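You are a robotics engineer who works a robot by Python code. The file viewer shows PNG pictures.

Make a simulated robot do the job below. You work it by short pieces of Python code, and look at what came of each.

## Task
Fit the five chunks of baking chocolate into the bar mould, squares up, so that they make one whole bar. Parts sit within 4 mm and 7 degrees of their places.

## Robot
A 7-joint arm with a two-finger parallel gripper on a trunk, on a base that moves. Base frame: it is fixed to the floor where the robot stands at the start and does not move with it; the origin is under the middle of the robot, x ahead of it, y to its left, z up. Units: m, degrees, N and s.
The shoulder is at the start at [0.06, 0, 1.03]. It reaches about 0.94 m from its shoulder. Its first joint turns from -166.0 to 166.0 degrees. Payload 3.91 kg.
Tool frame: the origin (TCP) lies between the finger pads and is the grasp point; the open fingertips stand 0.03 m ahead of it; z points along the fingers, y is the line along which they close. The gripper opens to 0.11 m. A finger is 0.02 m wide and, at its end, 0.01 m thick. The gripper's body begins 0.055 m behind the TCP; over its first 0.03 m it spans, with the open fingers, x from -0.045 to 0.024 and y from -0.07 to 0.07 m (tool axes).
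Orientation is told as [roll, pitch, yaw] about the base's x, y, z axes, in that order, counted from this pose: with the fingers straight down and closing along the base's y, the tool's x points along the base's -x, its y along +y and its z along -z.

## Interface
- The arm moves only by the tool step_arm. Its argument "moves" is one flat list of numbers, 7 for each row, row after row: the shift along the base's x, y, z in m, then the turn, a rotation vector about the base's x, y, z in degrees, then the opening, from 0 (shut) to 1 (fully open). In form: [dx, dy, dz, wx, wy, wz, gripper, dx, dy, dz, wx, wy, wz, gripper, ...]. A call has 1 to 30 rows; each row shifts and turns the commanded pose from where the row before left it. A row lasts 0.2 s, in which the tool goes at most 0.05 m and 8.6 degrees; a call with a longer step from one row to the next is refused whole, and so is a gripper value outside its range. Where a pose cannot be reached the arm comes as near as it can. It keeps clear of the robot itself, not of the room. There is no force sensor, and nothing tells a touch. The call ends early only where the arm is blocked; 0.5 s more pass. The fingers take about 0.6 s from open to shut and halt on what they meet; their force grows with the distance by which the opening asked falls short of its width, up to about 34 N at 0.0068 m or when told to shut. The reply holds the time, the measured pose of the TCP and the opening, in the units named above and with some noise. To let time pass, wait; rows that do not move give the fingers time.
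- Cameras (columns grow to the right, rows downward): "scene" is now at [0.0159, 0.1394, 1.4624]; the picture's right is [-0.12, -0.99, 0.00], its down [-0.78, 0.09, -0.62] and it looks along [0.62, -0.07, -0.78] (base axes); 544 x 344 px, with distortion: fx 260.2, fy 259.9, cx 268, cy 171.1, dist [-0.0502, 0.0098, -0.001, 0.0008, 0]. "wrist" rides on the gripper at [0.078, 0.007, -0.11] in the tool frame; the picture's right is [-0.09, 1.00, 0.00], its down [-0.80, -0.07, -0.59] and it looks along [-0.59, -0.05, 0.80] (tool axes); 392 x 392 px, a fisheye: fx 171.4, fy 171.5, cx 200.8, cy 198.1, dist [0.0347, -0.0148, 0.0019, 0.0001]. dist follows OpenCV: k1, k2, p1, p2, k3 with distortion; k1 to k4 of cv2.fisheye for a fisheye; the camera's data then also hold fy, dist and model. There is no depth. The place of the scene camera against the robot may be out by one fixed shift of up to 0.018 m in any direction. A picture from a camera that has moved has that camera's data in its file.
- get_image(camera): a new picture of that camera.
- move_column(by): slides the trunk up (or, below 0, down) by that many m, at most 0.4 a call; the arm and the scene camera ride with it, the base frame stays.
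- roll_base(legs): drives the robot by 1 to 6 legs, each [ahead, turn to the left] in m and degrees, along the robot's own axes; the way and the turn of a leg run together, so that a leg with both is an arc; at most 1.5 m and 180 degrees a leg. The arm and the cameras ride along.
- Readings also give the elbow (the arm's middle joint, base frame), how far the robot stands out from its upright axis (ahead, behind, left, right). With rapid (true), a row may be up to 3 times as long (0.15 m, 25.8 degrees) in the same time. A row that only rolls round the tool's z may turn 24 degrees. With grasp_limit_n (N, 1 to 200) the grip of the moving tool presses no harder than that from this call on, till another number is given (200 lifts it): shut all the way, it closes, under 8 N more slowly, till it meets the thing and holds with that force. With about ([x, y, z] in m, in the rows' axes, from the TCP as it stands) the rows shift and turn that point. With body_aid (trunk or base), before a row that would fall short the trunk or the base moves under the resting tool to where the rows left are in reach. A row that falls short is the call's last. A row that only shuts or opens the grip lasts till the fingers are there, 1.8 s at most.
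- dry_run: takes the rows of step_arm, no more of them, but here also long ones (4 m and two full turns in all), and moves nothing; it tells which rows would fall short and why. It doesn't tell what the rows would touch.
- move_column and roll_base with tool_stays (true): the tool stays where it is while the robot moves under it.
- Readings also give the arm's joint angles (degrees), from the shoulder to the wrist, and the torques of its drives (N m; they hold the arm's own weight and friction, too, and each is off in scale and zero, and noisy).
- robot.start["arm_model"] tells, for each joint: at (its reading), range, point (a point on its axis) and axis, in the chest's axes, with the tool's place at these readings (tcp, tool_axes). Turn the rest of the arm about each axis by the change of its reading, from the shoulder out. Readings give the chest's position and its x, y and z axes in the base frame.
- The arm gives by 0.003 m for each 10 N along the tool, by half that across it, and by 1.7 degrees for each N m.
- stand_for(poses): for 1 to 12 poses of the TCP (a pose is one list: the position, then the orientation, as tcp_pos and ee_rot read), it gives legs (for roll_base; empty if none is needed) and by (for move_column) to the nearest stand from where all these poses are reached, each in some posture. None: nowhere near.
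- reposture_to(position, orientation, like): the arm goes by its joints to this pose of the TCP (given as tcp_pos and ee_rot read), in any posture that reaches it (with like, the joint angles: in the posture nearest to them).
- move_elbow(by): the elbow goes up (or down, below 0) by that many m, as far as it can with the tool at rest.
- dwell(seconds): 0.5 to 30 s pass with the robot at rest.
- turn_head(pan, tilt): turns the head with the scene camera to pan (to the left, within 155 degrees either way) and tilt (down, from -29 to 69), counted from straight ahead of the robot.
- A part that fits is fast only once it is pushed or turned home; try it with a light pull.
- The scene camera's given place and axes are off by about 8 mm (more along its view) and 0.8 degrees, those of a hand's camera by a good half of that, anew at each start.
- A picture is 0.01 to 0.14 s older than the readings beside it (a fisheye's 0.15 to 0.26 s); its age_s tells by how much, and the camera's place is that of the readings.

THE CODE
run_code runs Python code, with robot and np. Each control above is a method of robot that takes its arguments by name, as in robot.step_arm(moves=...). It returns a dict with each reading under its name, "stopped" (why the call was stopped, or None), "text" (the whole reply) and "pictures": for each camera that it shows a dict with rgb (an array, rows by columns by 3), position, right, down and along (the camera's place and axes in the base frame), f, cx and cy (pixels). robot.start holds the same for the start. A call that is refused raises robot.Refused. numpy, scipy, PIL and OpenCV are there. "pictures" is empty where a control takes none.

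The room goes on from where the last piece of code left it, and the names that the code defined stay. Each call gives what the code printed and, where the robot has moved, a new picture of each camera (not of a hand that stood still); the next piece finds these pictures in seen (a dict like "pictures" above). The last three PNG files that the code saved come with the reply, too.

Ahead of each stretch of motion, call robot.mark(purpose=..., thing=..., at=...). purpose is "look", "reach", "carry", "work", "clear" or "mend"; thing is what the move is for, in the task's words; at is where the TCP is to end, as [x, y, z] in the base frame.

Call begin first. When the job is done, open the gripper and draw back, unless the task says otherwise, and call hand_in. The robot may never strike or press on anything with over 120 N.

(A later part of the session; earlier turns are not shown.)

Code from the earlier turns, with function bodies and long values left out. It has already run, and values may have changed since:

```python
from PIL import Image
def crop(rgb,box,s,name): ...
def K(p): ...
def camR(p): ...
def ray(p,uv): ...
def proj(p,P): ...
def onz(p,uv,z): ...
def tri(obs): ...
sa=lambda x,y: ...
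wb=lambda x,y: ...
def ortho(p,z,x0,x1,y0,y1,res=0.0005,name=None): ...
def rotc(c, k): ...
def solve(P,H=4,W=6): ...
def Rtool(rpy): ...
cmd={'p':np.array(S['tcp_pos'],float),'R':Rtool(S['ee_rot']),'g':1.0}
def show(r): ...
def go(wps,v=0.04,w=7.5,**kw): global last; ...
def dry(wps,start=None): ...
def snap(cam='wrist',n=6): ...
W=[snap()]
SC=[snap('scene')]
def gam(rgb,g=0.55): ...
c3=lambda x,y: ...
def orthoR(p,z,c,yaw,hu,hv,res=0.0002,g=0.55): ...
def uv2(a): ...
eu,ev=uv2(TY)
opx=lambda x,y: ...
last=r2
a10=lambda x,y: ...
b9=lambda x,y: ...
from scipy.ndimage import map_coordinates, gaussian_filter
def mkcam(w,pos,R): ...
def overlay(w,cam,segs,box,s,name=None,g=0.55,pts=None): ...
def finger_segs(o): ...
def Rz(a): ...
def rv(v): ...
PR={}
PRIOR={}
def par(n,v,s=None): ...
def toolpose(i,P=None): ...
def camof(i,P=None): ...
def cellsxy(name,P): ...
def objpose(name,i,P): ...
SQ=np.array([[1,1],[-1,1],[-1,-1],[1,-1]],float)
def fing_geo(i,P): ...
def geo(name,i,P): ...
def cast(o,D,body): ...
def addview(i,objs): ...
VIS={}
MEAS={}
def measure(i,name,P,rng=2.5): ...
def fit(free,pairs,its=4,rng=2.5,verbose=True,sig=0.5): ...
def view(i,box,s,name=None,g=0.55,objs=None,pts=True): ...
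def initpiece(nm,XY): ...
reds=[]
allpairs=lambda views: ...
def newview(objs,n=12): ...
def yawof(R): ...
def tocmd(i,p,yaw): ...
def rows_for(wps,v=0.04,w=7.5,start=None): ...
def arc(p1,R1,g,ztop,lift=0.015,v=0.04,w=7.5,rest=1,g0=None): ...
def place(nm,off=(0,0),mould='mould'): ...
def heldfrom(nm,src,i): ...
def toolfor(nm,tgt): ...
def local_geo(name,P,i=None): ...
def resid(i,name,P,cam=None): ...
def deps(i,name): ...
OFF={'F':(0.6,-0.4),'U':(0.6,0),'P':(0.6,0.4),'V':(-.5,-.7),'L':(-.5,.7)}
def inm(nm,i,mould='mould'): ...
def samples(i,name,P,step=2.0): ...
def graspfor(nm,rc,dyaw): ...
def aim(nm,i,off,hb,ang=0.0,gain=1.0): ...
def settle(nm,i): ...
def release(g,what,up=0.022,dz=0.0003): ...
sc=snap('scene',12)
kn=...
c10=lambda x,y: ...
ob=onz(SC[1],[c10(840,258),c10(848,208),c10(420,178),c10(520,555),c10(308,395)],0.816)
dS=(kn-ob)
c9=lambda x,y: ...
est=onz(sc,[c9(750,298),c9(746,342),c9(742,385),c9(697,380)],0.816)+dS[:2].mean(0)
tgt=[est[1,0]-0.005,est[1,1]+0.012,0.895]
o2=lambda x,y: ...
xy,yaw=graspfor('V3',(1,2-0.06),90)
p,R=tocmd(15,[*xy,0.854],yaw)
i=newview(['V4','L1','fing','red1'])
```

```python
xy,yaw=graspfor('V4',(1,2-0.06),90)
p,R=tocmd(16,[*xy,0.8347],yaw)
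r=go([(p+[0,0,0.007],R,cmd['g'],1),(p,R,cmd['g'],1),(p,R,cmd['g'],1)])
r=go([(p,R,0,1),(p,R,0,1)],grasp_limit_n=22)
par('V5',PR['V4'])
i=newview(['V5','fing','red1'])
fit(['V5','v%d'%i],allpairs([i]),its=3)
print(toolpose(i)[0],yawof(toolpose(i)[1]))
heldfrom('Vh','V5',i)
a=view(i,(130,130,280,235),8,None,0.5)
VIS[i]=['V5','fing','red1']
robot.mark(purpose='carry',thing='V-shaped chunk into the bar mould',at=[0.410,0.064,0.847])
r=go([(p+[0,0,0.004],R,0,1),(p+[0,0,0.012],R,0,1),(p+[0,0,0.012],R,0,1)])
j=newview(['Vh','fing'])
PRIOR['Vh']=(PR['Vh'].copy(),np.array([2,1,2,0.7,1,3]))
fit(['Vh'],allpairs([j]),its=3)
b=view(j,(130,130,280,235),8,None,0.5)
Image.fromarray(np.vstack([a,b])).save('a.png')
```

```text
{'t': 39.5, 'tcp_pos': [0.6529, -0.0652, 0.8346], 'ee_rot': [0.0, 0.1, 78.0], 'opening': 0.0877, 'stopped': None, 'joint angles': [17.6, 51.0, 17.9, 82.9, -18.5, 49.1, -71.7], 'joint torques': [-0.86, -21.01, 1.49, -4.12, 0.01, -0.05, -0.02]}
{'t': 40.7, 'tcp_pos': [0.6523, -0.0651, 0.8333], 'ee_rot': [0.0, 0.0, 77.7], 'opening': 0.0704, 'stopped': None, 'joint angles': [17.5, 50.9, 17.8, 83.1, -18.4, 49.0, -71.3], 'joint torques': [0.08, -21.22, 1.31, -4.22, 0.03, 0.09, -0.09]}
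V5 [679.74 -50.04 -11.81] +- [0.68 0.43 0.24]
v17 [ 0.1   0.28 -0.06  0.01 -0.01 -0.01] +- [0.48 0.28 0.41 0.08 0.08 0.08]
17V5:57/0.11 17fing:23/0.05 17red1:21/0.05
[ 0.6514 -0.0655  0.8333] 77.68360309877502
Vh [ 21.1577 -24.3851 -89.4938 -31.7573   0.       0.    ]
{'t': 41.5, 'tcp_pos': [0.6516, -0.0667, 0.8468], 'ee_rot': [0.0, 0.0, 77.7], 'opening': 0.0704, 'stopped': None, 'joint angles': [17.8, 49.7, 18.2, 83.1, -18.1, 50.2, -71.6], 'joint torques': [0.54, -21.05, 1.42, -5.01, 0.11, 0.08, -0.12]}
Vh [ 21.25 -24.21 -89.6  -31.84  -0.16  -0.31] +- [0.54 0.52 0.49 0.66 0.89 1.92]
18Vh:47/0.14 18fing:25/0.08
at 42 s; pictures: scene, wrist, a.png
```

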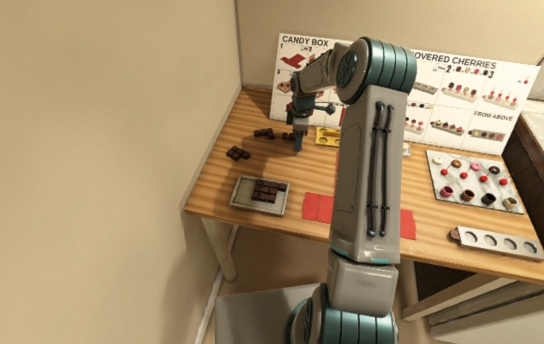

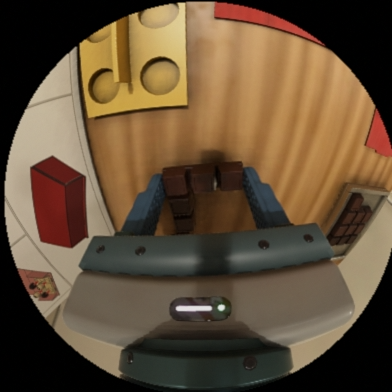

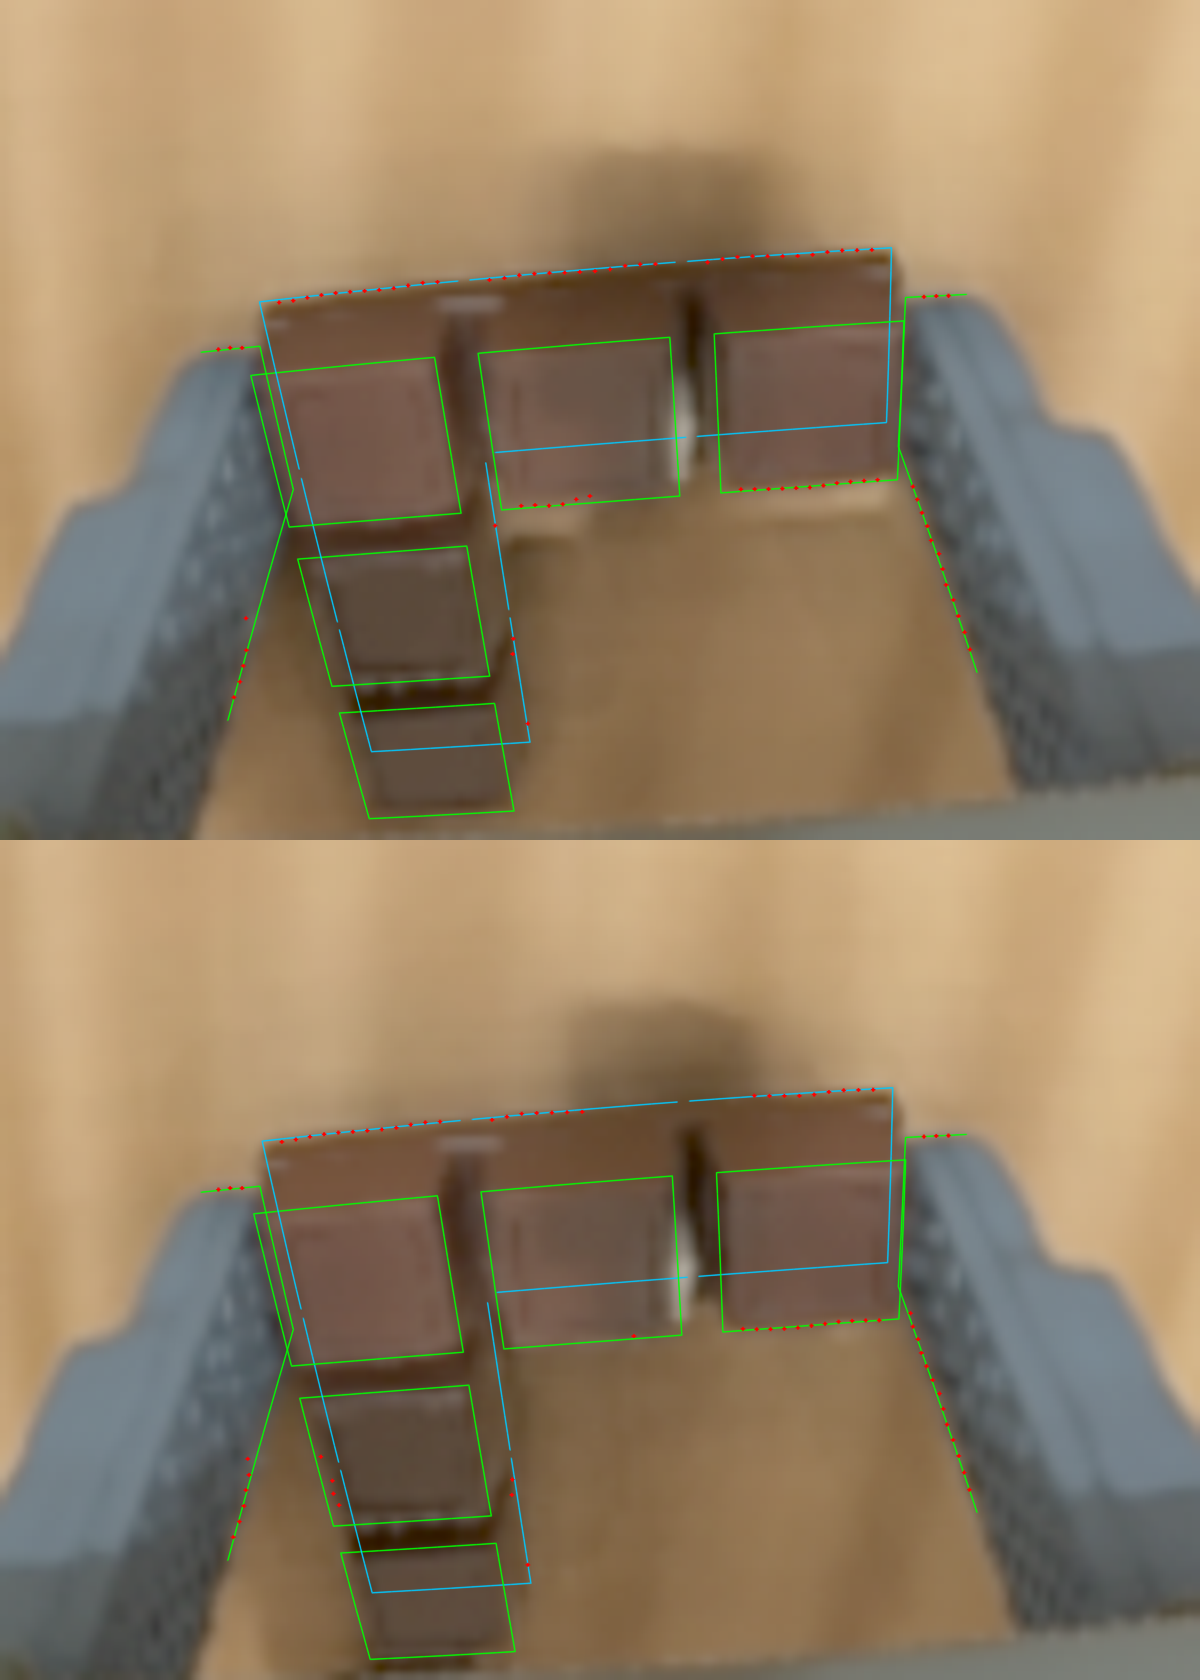

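```python
PR['Vh'][4:]=0; PRIOR['Vh']=(PR['Vh'].copy(),np.array([1,1,1,0.5,.5,.7]))
OFF['V']=(-0.3,-0.9)
tg=place('V',OFF['V']); xy,yaw=toolfor('Vh',tg); print(tg,xy,yaw)
p,R=tocmd(14,[*xy,0.8605],yaw)
r=go(arc(p,R,0,0.878,lift=0.008,rest=2,w=7),v=0.05,w=8.5)
i=newview(['mould','Fm','Um','Vh','fing']+reds)
fit(['v%d'%i,'Vh','Um'],allpairs([i]),its=3)
inm('Vh',i); inm('Um',i); inm('Fm',i); print(toolpose(i)[0]-cmd['p'],yawof(toolpose(i)[1]))
view(i,(135,125,325,240),9,'b.png',0.5);
```

```text
[ 422.621   33.904 -109.731] [0.411  0.0639] -20.131256753239285
{'t': 45.6, 'tcp_pos': [0.4124, 0.0641, 0.8599], 'ee_rot': [0.1, -0.1, -20.0], 'opening': 0.0704, 'stopped': None, 'joint angles': [-14.2, 22.1, -4.3, 133.5, 3.9, 24.4, 26.7], 'joint torques': [0.5, -12.36, -0.11, -3.31, 0.17, 0.1, -0.15]}
v19 [-0.86 -0.62  0.48 -0.04  0.    0.09] +- [0.1  0.14 0.19 0.07 0.08 0.04]
Vh [ 21.12 -23.73 -89.63 -31.89  -0.04  -0.04] +- [0.33 0.24 0.36 0.48 0.48 0.68]
Um [470.4   94.53  70.03] +- [10. 10. 10.]
19mould:207/0.16 19Vh:46/0.10 19fing:24/0.09 19red2:21/0.12
Vh off place: du -0.30 dv 0.28 angle 0.15, underside 27.4 above the table
Um off place: du 0.20 dv 0.30 angle -0.24, underside 7.3 above the table
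Fm off place: du 0.86 dv -0.80 angle 0.17, underside 7.3 above the table
[-0.     -0.0008 -0.    ] -19.950303849717812
at 46 s; pictures: scene, wrist, b.png
```

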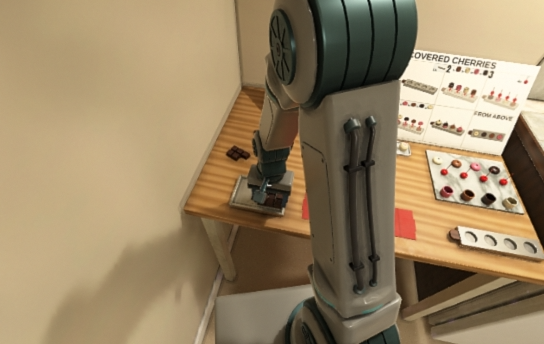

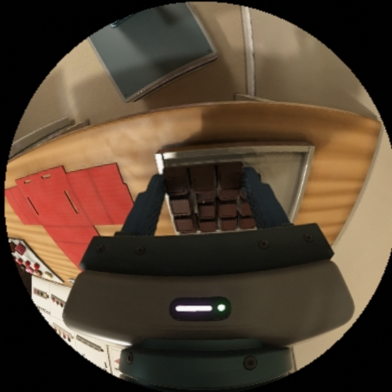

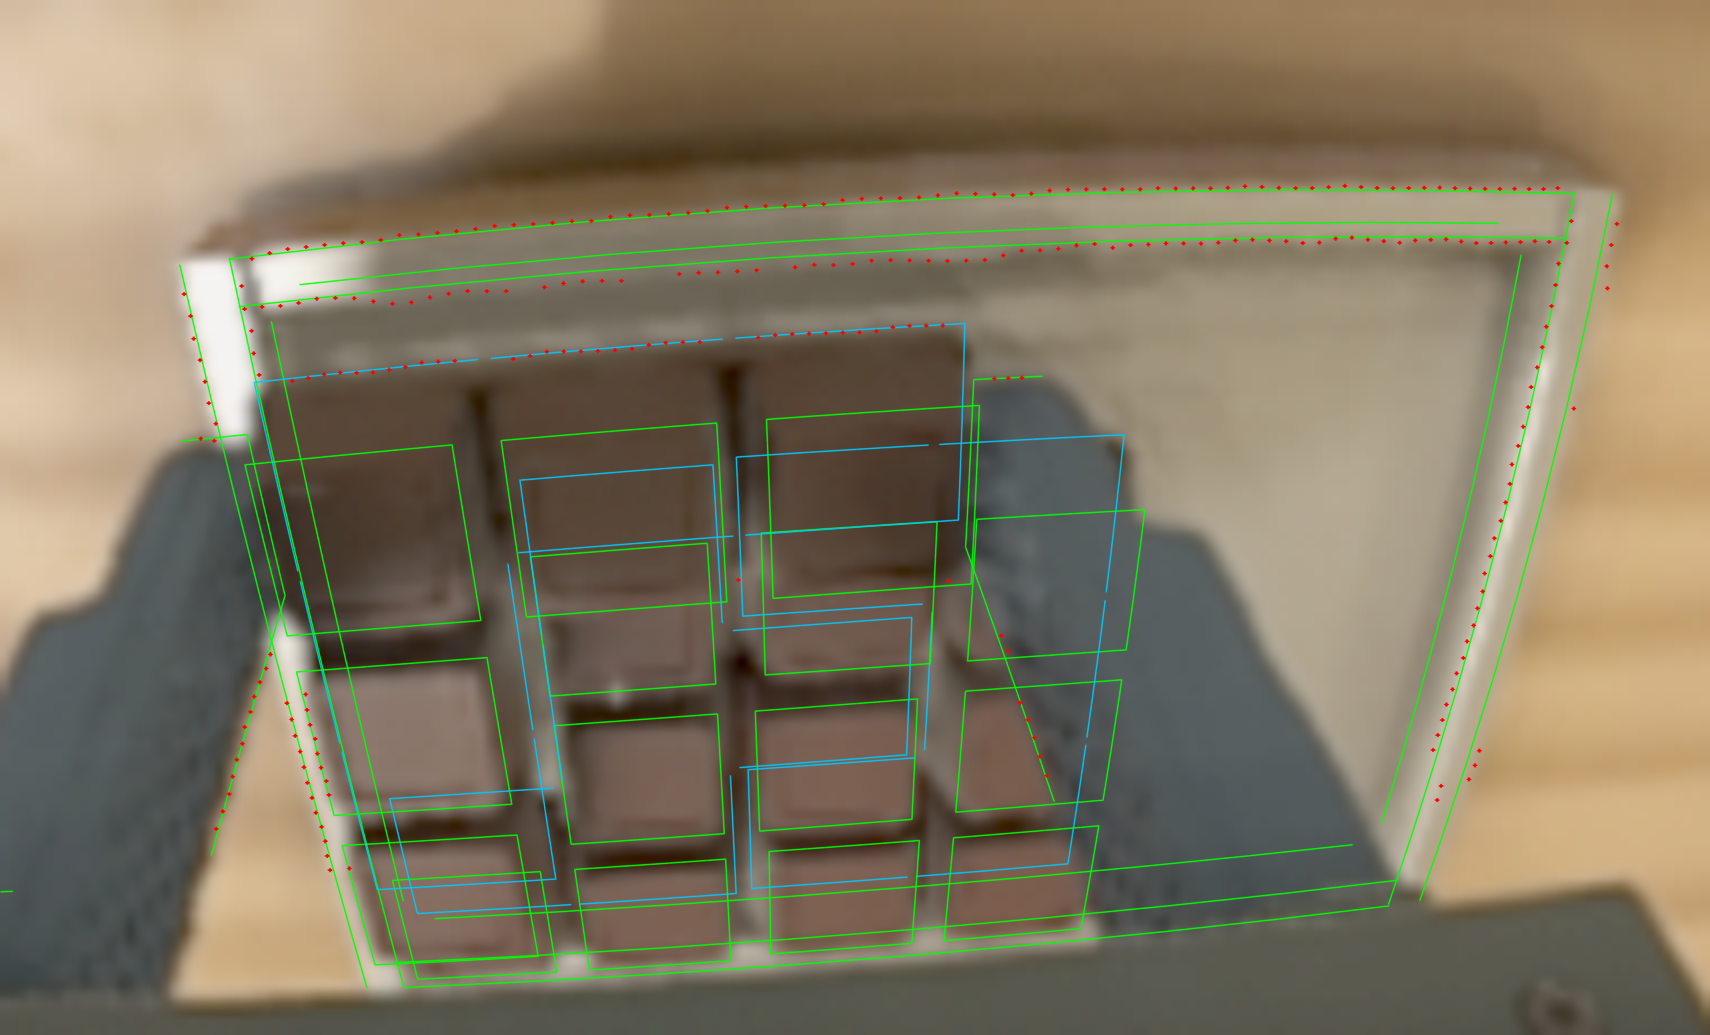

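```python
PR['Vh'][1]=-24.2; PR['Vh'][4:]=0
p,R=aim('Vh',19,OFF['V'],6.0,0.0)
r=go([(p+[0,0,0.008],R,0,1),(p+[0,0,0.003],R,0,1),(p,R,0,1),(p,R,0,2)])
i=newview(['mould','Fm','Um','Vh','fing']+reds)
fit(['v%d'%i],allpairs([i]),its=3,rng=2)
inm('Vh',i); print(toolpose(i)[0]-cmd['p'],yawof(toolpose(i)[1]))
view(i,(135,125,325,240),9,'b.png',0.5);
crop(gam(W[i]['rgb'],0.5),(140,135,270,240),12,'a.png')
```

```text
{'t': 46.7, 'tcp_pos': [0.4115, 0.0648, 0.846], 'ee_rot': [0.1, -0.1, -20.0], 'opening': 0.0704, 'stopped': None, 'joint angles': [-13.8, 24.2, -3.9, 133.7, 4.3, 22.1, 26.2], 'joint torques': [-0.23, -13.47, -0.37, -2.72, 0.06, 0.0, -0.11]}
v20 [ 0.19 -0.27  0.4  -0.03 -0.02  0.08] +- [0.1  0.13 0.18 0.07 0.08 0.04]
20mould:163/0.14 20fing:12/0.11 20red2:22/0.11
Vh off place: du 0.01 dv -0.62 angle 0.21, underside 13.6 above the table
[ 0.0002 -0.0007  0.0002] -19.887103969351504
at 47 s; pictures: scene, wrist, b.png, a.png
```

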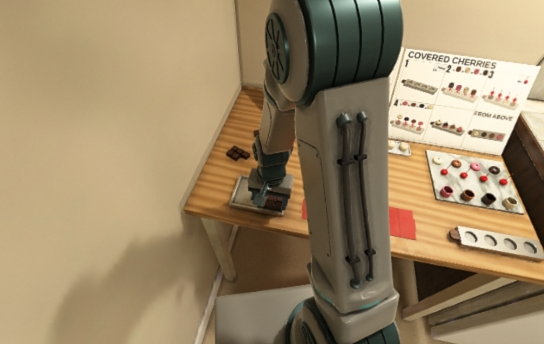

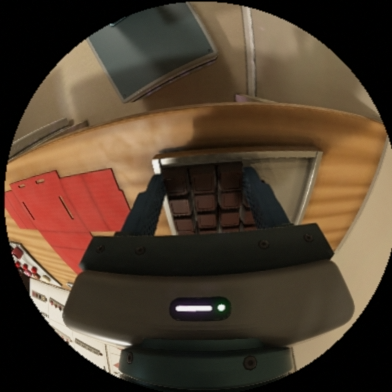

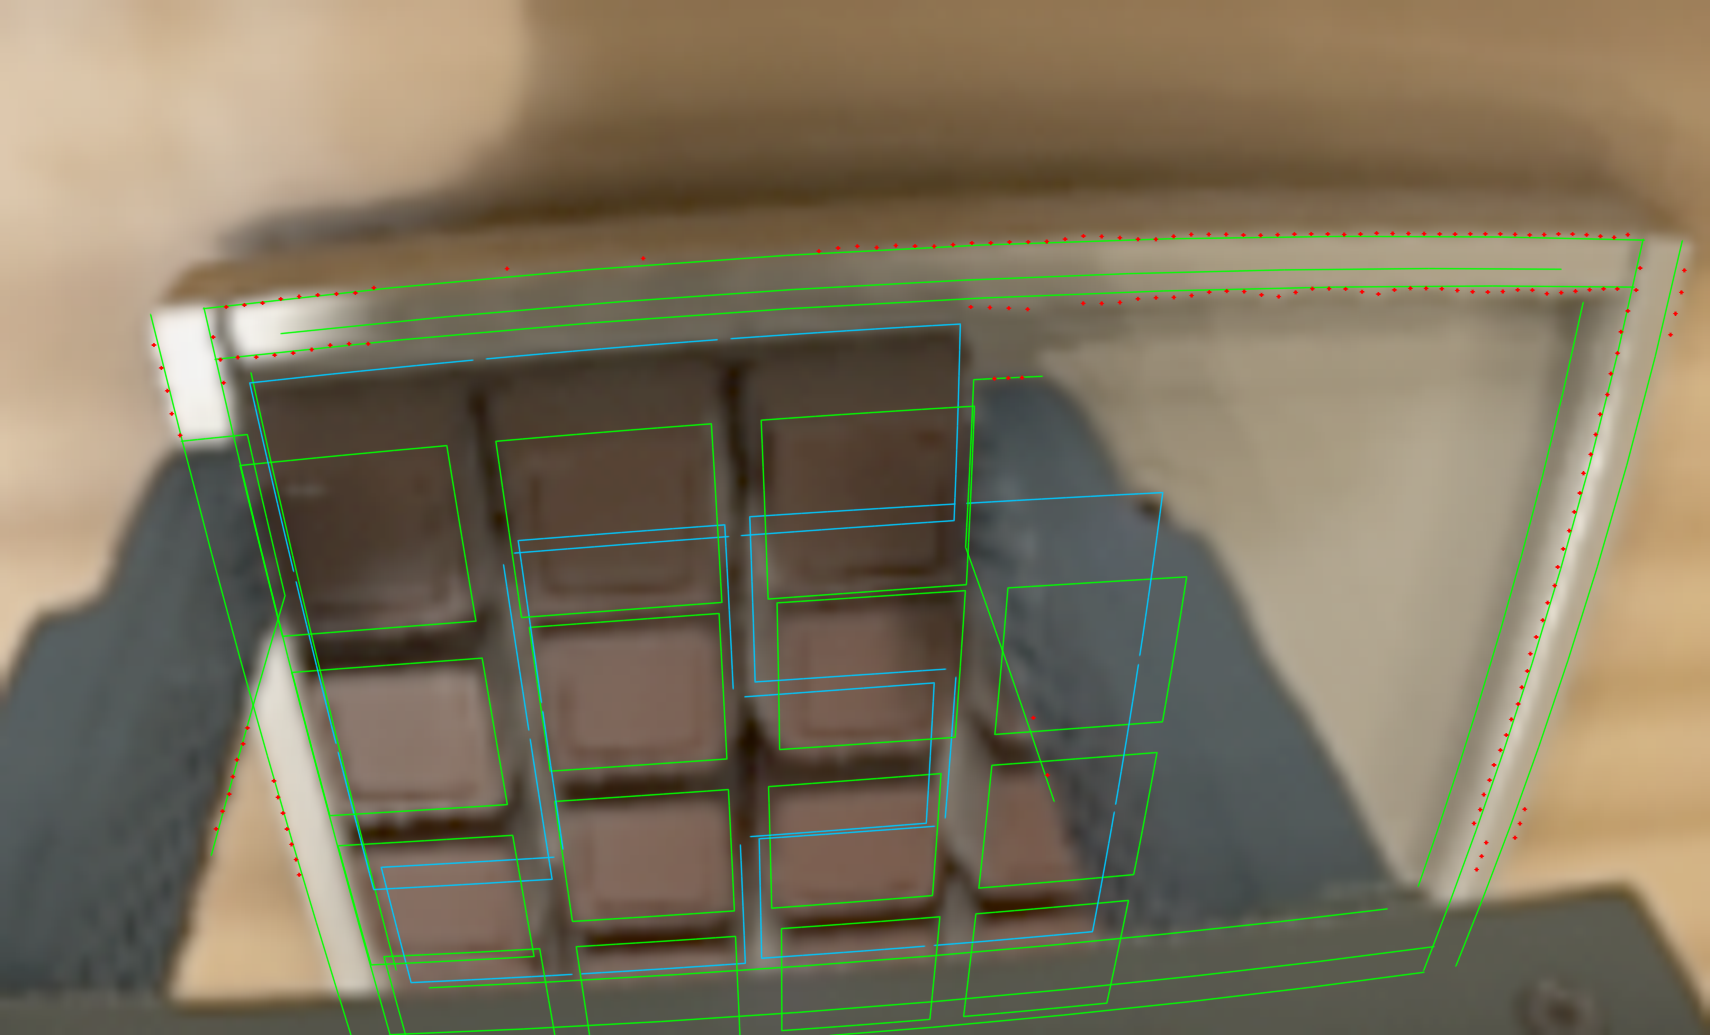

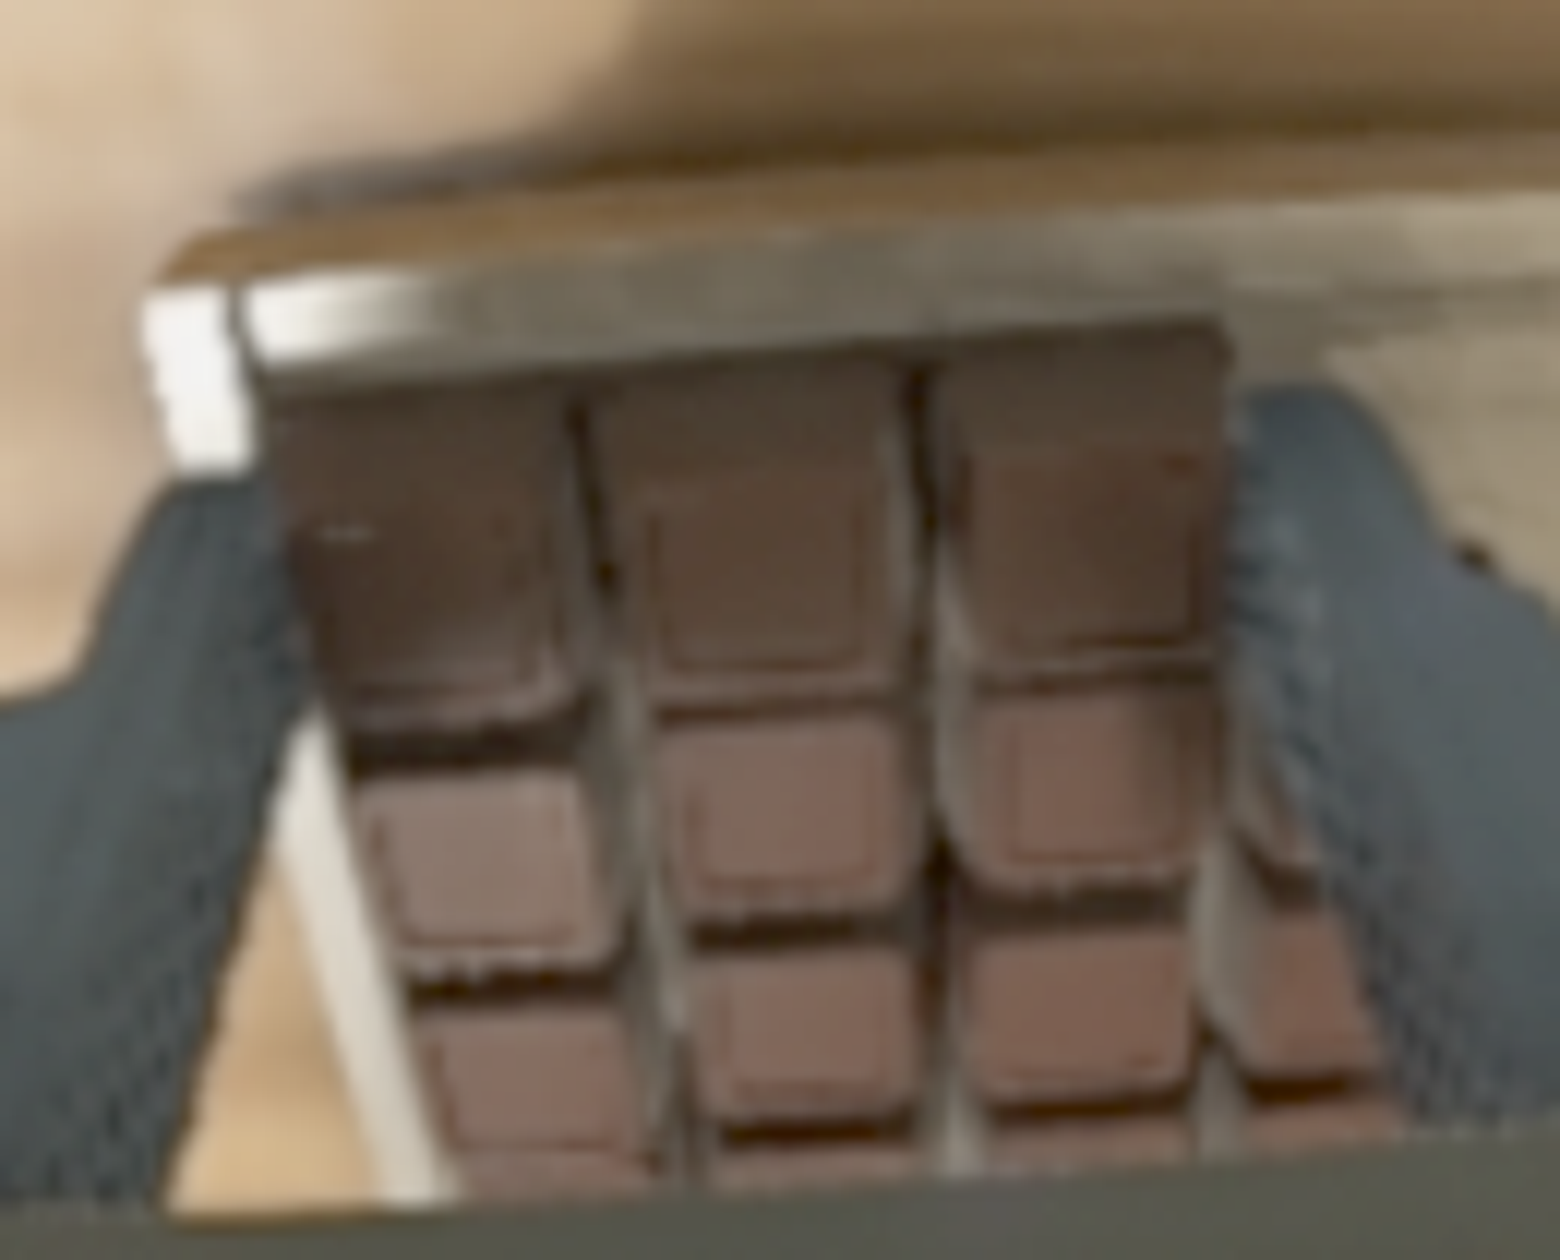

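```python
em,evm=uv2(PR['mould'][2])
p=cmd['p']+np.r_[-0.0004*em-0.0006*evm,-0.0008]; R=Rz(-0.1)@cmd['R']
r=go([(p,R,0,1),(p,R,0,1)])
settle('V',20)
release(0.73,'V-shaped chunk in the bar mould',up=0.024,dz=0.0)
i=newview(['mould','Fm','Um','Vm','fing']+reds)
fit(['v%d'%i,'Vm'],allpairs([i]),its=3,rng=2)
inm('Vm',i)
view(i,(135,125,325,240),9,'b.png',0.5);
crop(gam(W[i]['rgb'],0.5),(140,135,270,240),12,'a.png')
```

```text
{'t': 47.2, 'tcp_pos': [0.4117, 0.0644, 0.8458], 'ee_rot': [0.0, -0.3, -20.4], 'opening': 0.0704, 'stopped': None, 'joint angles': [-13.9, 24.3, -4.1, 133.7, 4.3, 22.0, 26.6], 'joint torques': [0.62, -11.8, -1.16, -2.48, -0.07, 0.12, 0.02]}
{'t': 48.9, 'tcp_pos': [0.411, 0.063, 0.8695], 'ee_rot': [0.0, -0.3, -20.4], 'opening': 0.0804, 'stopped': None, 'joint angles': [-14.6, 20.5, -4.9, 133.5, 3.6, 25.9, 27.2], 'joint torques': [-0.01, -11.35, -0.34, -3.23, 0.18, 0.09, -0.13]}
v21 [ 0.59  0.78  0.21  0.01 -0.02  0.12] +- [0.1  0.14 0.19 0.07 0.08 0.04]
Vm [ 423.98   36.87 -105.83] +- [9.61 3.03 2.96]
21mould:221/0.15 21Um:5/0.47 21Vm:8/0.08 21fing:37/0.08 21red0:4/0.26 21red2:21/0.27
Vm off place: du -0.02 dv 2.36 angle 3.90, underside 7.3 above the table
at 49 s; pictures: scene, wrist, b.png, a.png
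```

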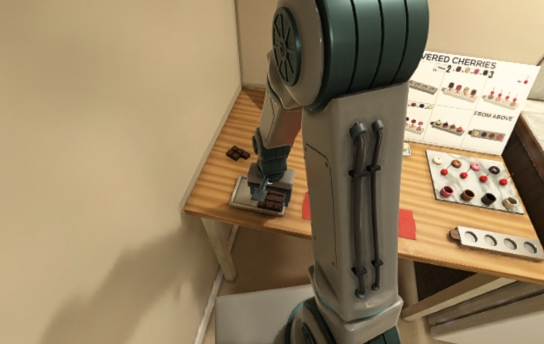

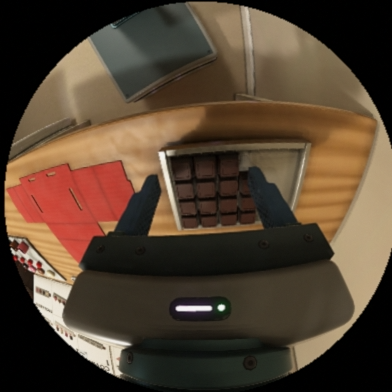

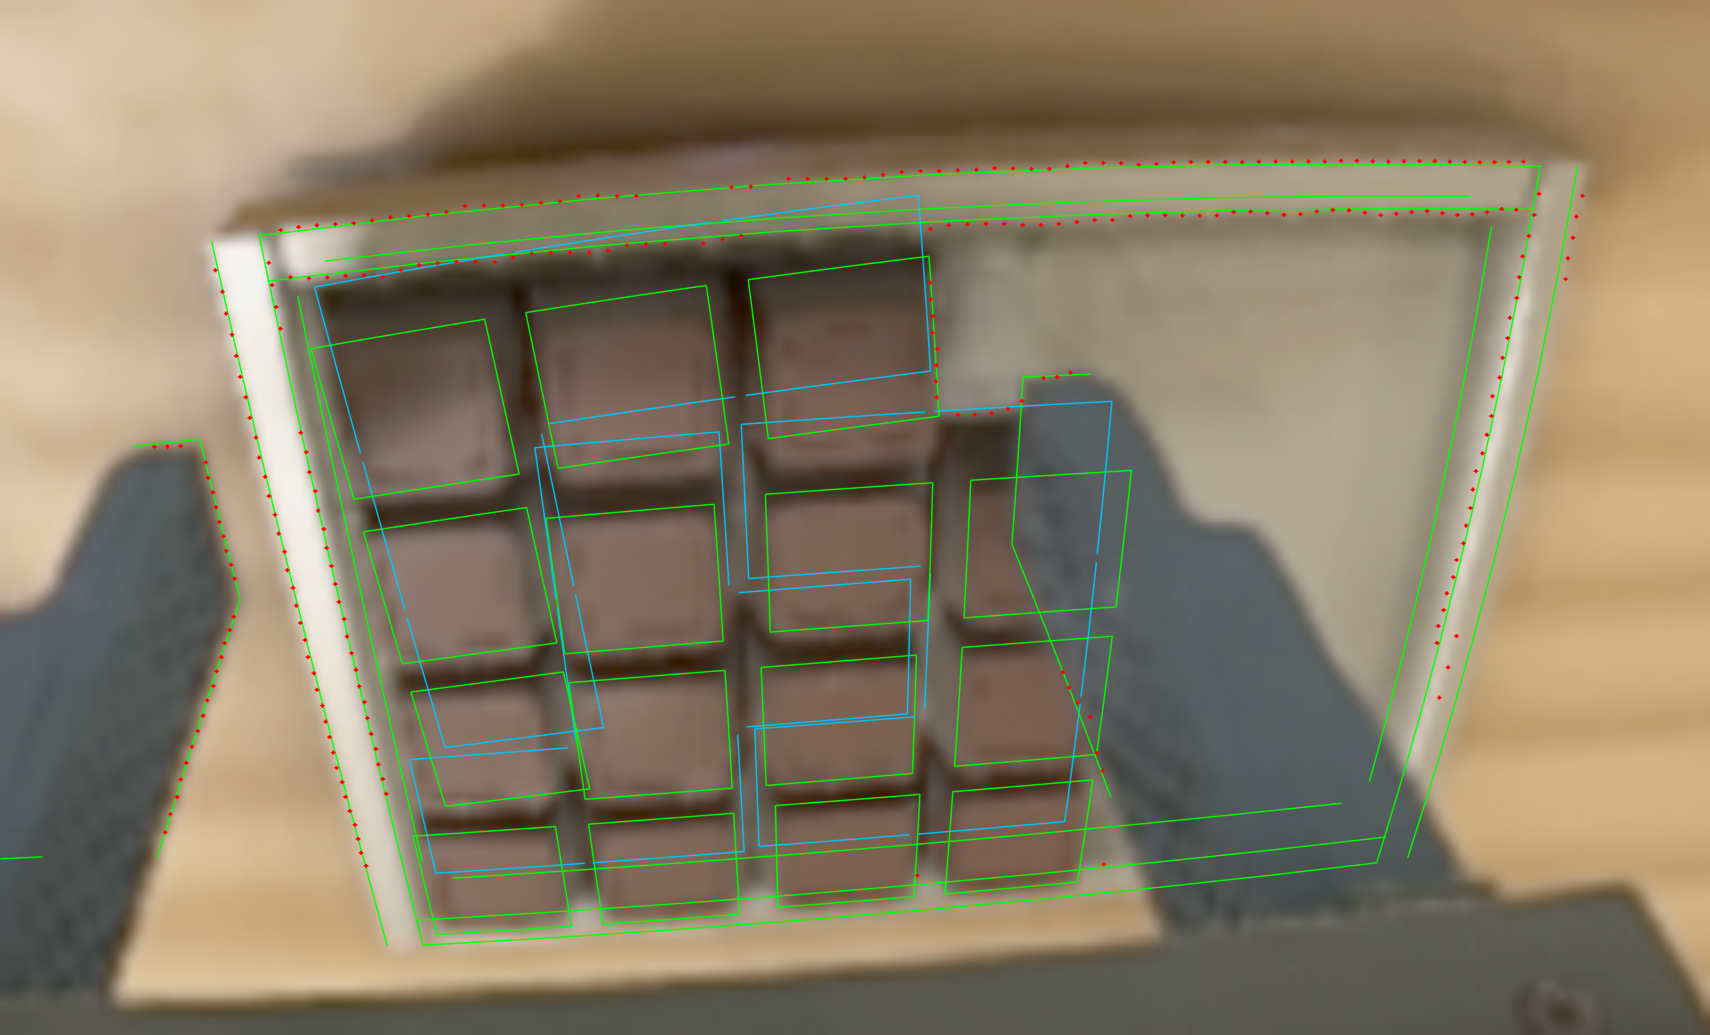

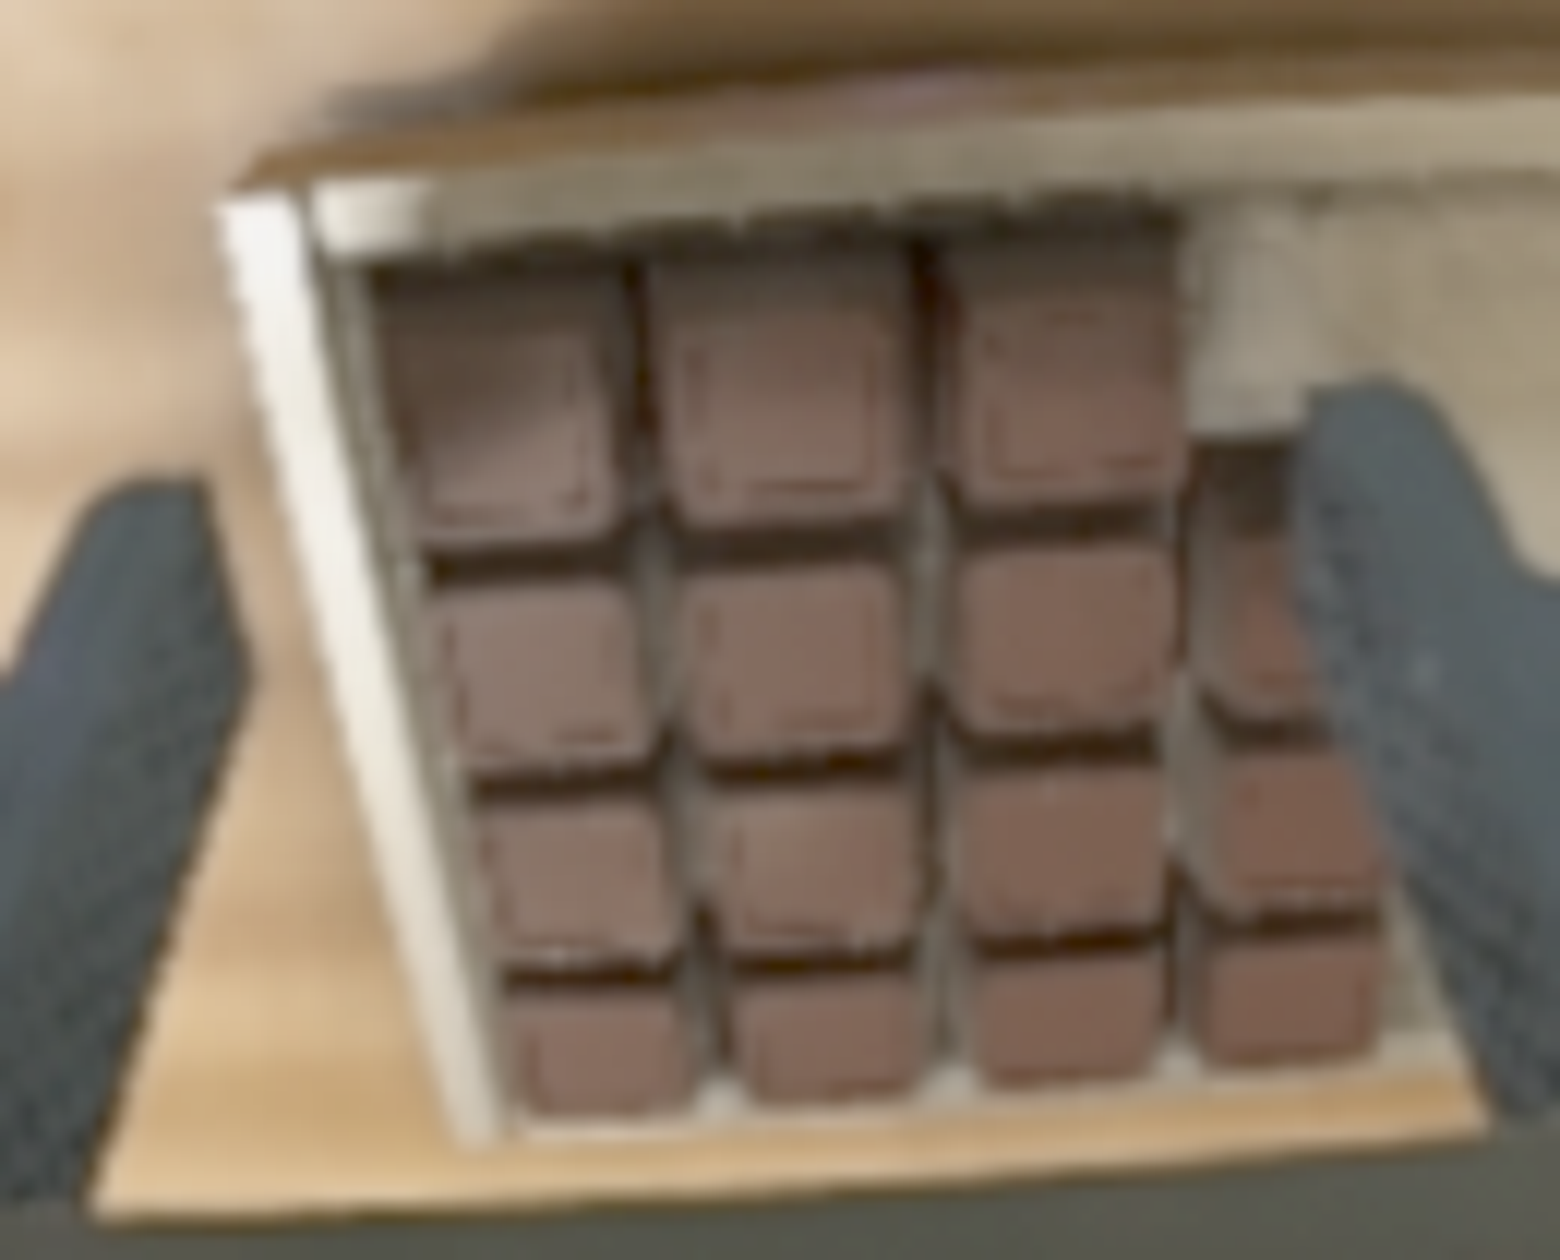

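```python
PR['Vm'][:]=place('V',(-0.3,-0.6)); VIS[21].remove('Vm'); VIS[21].remove('Um')
xy,yaw=graspfor('L1',(0,1),-90); print(xy,yaw)
p,R=tocmd(15,[*xy,0.855],yaw)
print(dry([(p,R,0.38),(p-[0,0,0.022],R,0.38)]))
robot.mark(purpose='reach',thing='L-shaped chunk of baking chocolate',at=[xy[0],xy[1],0.835])
r=go(arc(p,R,0.38,0.885,lift=0,rest=2),v=0.05,w=8.5)
par('L2',PR['L1'])
i=newview(['L2','P1','fing'])
fit(['L2'],allpairs([i]),its=3)
print(toolpose(i)[0],toolpose(i)[0]-cmd['p'],yawof(toolpose(i)[1]))
view(i,(130,100,280,230),9,'a.png',0.5);
crop(gam(snap('scene',10)['rgb']),(220,160,300,225),12,'b.png')
```

```text
[0.7267 0.047 ] -84.4512473602537
every row is in reach
{'t': 51.7, 'tcp_pos': [0.7282, 0.0456, 0.8533], 'ee_rot': [0.2, 0.0, -84.5], 'opening': 0.042, 'stopped': None, 'joint angles': [-13.0, 59.9, -19.1, 60.2, 18.6, 62.4, 79.0], 'joint torques': [-0.75, -24.36, -2.07, -5.0, 0.08, -0.06, -0.08]}
L2 [726.57  48.76   6.55] +- [0.45 0.22 0.84]
22L2:28/0.35 22P1:61/1.43 22fing:41/0.28
[0.7282 0.0469 0.8545] [ 0.0021 -0.0001 -0.0015] -84.63239506518389
at 52 s; pictures: scene, wrist, a.png, b.png
```

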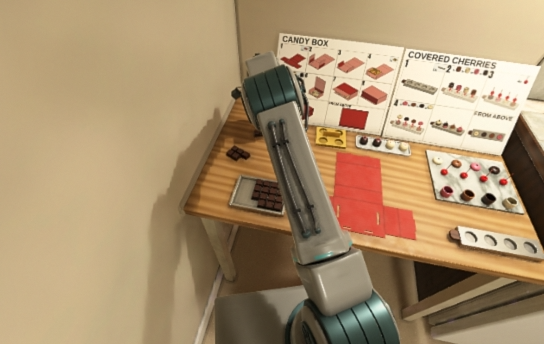

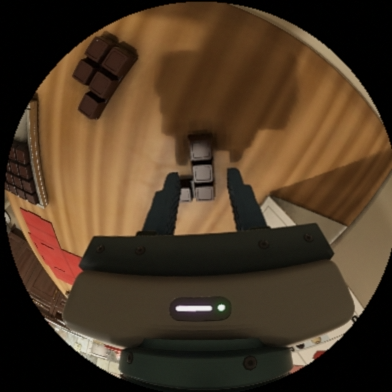

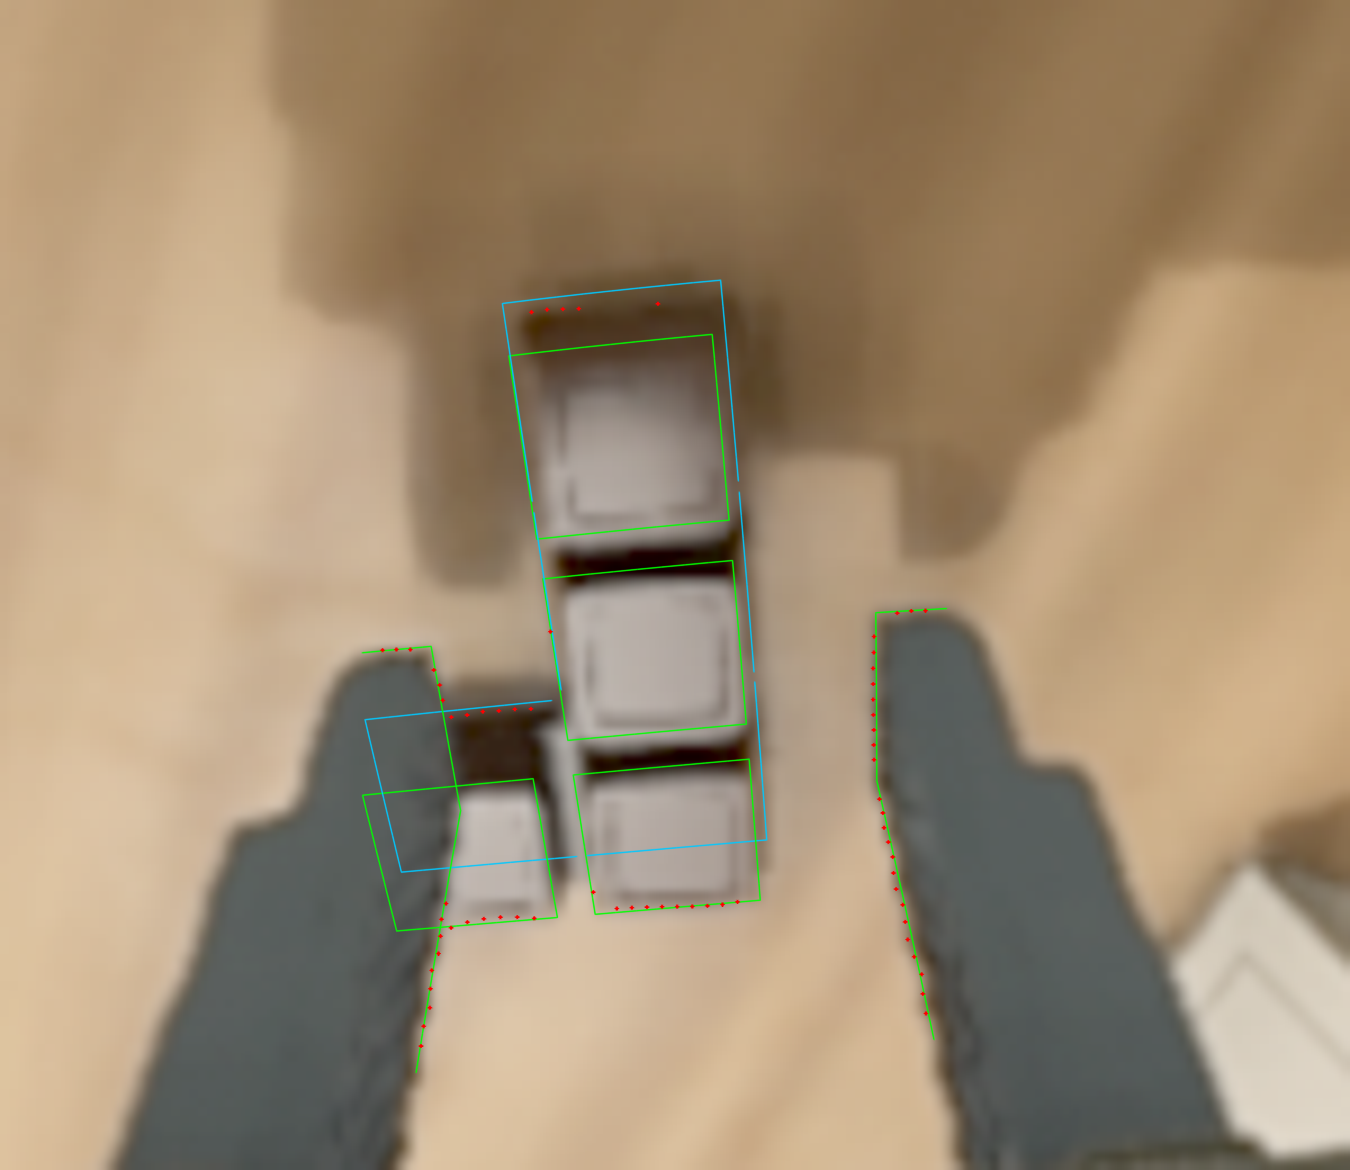

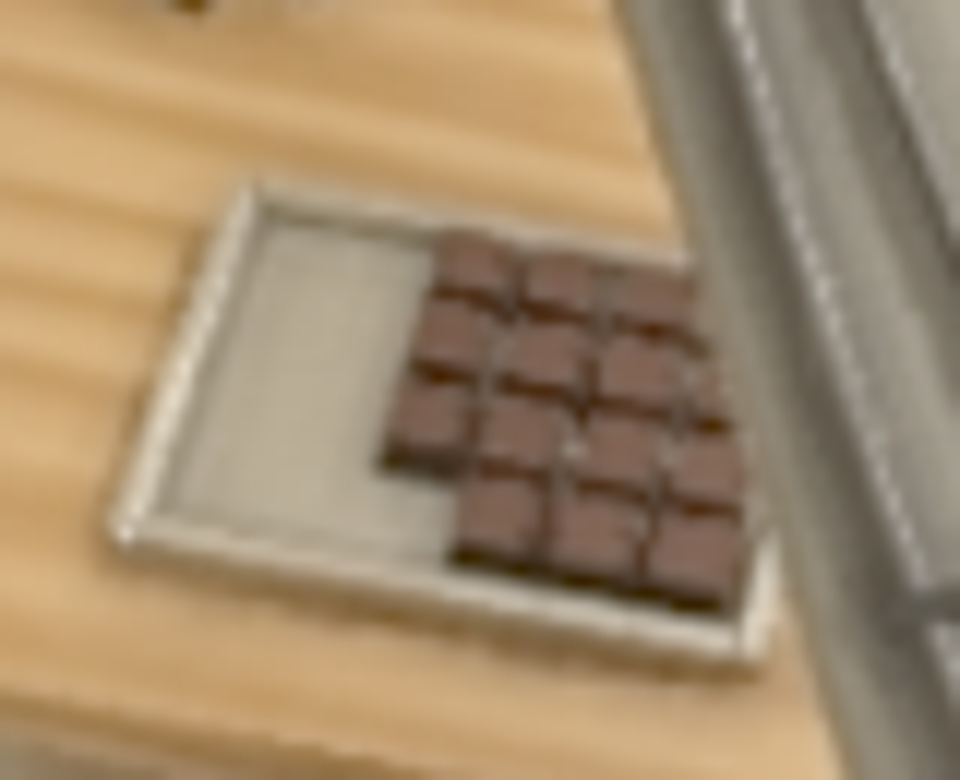

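```python
par('inn',[7.0,0.0,9.3,0.0],[1,.7,1,.7])  # inner line: half width, dz; near top edge: half width, dz
_lg2=local_geo
def local_geo(name,P,i=None):
    sg,kd,bx=_lg2(name,P,i)
    if not name.startswith('mould'):
        H=P['shape'][3]/1000; a,dz,b,dz2=P['inn']/1000; ex=[]; kd=list(kd)
        for x,y in cellsxy(name,P):
            for k in range(4):
                p,q=SQ[k],SQ[(k+1)%4]; n=(p+q)/2
                ex.append([(x+p[0]*a,y+p[1]*a,H+dz),(x+q[0]*a,y+q[1]*a,H+dz)]); kd.append(('inner',(n[0],n[1],0)))
                ex.append([(x+p[0]*b,y+p[1]*b,H+dz2),(x+q[0]*b,y+q[1]*b,H+dz2)]); kd.append(('near',(n[0],n[1],0)))
        sg=np.concatenate([sg,np.array(ex)])
    return sg,kd,bx
_deps2=deps
def deps(i,name): return _deps2(i,name)|({'inn'} if name[0] in 'FUPVL' else set())
from scipy.ndimage import spline_filter
def measure(i,name,P,rng=2.5):
    w=W[i]; sm=samples(i,name,P); res=[]
    if 'ch' not in w:
        f=w['rgb'].astype(float); w['ch']={'lum':f@[.4,.45,.15],'red':f[...,1]*1.6-f[...,0]*.6,'blue':f[...,2],'r':f[...,0]}
    if 'log' not in w['ch']: w['ch']['log']=100*np.log(w['ch']['lum']+8)
    cam=camof(i,P); sg,kd,body=geo(name,i,P)
    for k,t,u,N,kind in sm:
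        rg=rng
        if kind in('inner','near'):
            X=sg[k][0]+(sg[k][1]-sg[k][0])*t; v=cam['position']-X; dist=np.linalg.norm(v); nw=body[1]@np.array(kd[k][1],float)
            pxmm=abs((proj(cam,X+nw*1e-3)[0]-u)@N)
            if pxmm<0.72: continue
            if kind=='near' and v@nw/dist<0.12: continue
            rg=min(rng,1.5)
        ss=np.arange(-rg-1.5,rg+1.51,0.1)
        ch,pol={'top':('lum',1),'foot':('lum',1),'topn':('lum',1),'rim':('blue',-1),'red':('red',1),'fin':('r',1),'inner':('log',0),'near':('lum',-1)}[kind]
        d=np.array([N[1],-N[0]]); pts=u+ss[:,None,None]*N+np.array([-.7,0,.7])[None,:,None]*d
        if ch+'s' not in w['ch']: w['ch'][ch+'s']=spline_filter(w['ch'][ch])
        v=map_coordinates(w['ch'][ch+'s'],[pts[...,1].ravel(),pts[...,0].ravel()],order=3,prefilter=False).reshape(len(ss),3).mean(1)
        if pol: g=(pol*(v[10:]-v[:-10]))[5:-5]; thr=8; sc_=30
        else: g=(v[20:]+v[:-20])/2-v[10:-10]; thr=3; sc_=8
        s2=ss[10:-10]
        j=np.argmax(g*np.exp(-.5*(s2/(rg*1.2))**2))
        while 0<j<len(g)-1 and max(g[j-1],g[j+1])>g[j]: j+= 1 if g[j+1]>g[j-1] else -1
        if j<=0 or j>=len(g)-1 or g[j]<thr: continue
        if not pol and min(v[j],v[j+20])-v[j+10]<1: continue
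        off=s2[j]+0.05*(g[j-1]-g[j+1])/(g[j-1]-2*g[j]+g[j+1]-1e-9)
        res.append((k,t,*(u+off*N),*N,min(1,g[j]/sc_)))
    MEAS[(i,name)]=np.array(res).reshape(-1,7)
def view(i,box,s,name=None,g=0.55,objs=None,pts=True,kinds=('top','topn','foot','inner','rim','fin','red')):
    sg=[];pp=[]
    for nm in objs or VIS[i]:
        S_,kd,_=geo(nm,i,PR)
        sg+=[(a[0],a[1],{'foot':(0,200,255),'inner':(255,255,0)}.get(k[0],(0,255,0))) for a,k in zip(S_,kd) if k[0] in kinds]
        if (i,nm) in MEAS: pp+=list(MEAS[(i,nm)][:,2:4])
    return overlay(W[i],camof(i),sg,np.array(box),s,name,g,np.array(pp).reshape(-1,2) if pts else None)
fit(['inn'],[(7,'Fm'),(8,'Fm'),(9,'Fm'),(9,'Uh'),(5,'Fh'),(16,'V4'),(2,'F1'),(2,'U0'),(7,'U1')],its=3,rng=1.5)
PR['L2'][:]=[727.5,47.3,5.6]; par('P2',PR['P1']); VIS[22]=['L2','P2','fing']
fit(['L2','P2'],allpairs([22]),its=4,rng=2)
view(22,(130,100,280,230),9,'a.png',0.5); view(7,(125,25,245,130),11,'b.png',0.6);
```

```text
inn [ 7.09  0.97  8.89 -0.01] +- [0.02 0.07 0.1  0.29]
7Fm:251/0.10 8Fm:295/0.12 9Fm:206/0.14 9Uh:177/0.21 5Fh:159/0.22 16V4:140/0.16 2F1:201/0.21 2U0:226/0.14 7U1:158/0.19
L2 [727.53  47.97   4.95] +- [0.09 0.09 0.25]
P2 [639.3  154.24 -42.94] +- [0.08 0.07 0.18]
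22L2:109/0.20 22P2:191/0.29 22fing:41/0.28
at 52 s; pictures: a.png, b.png
```

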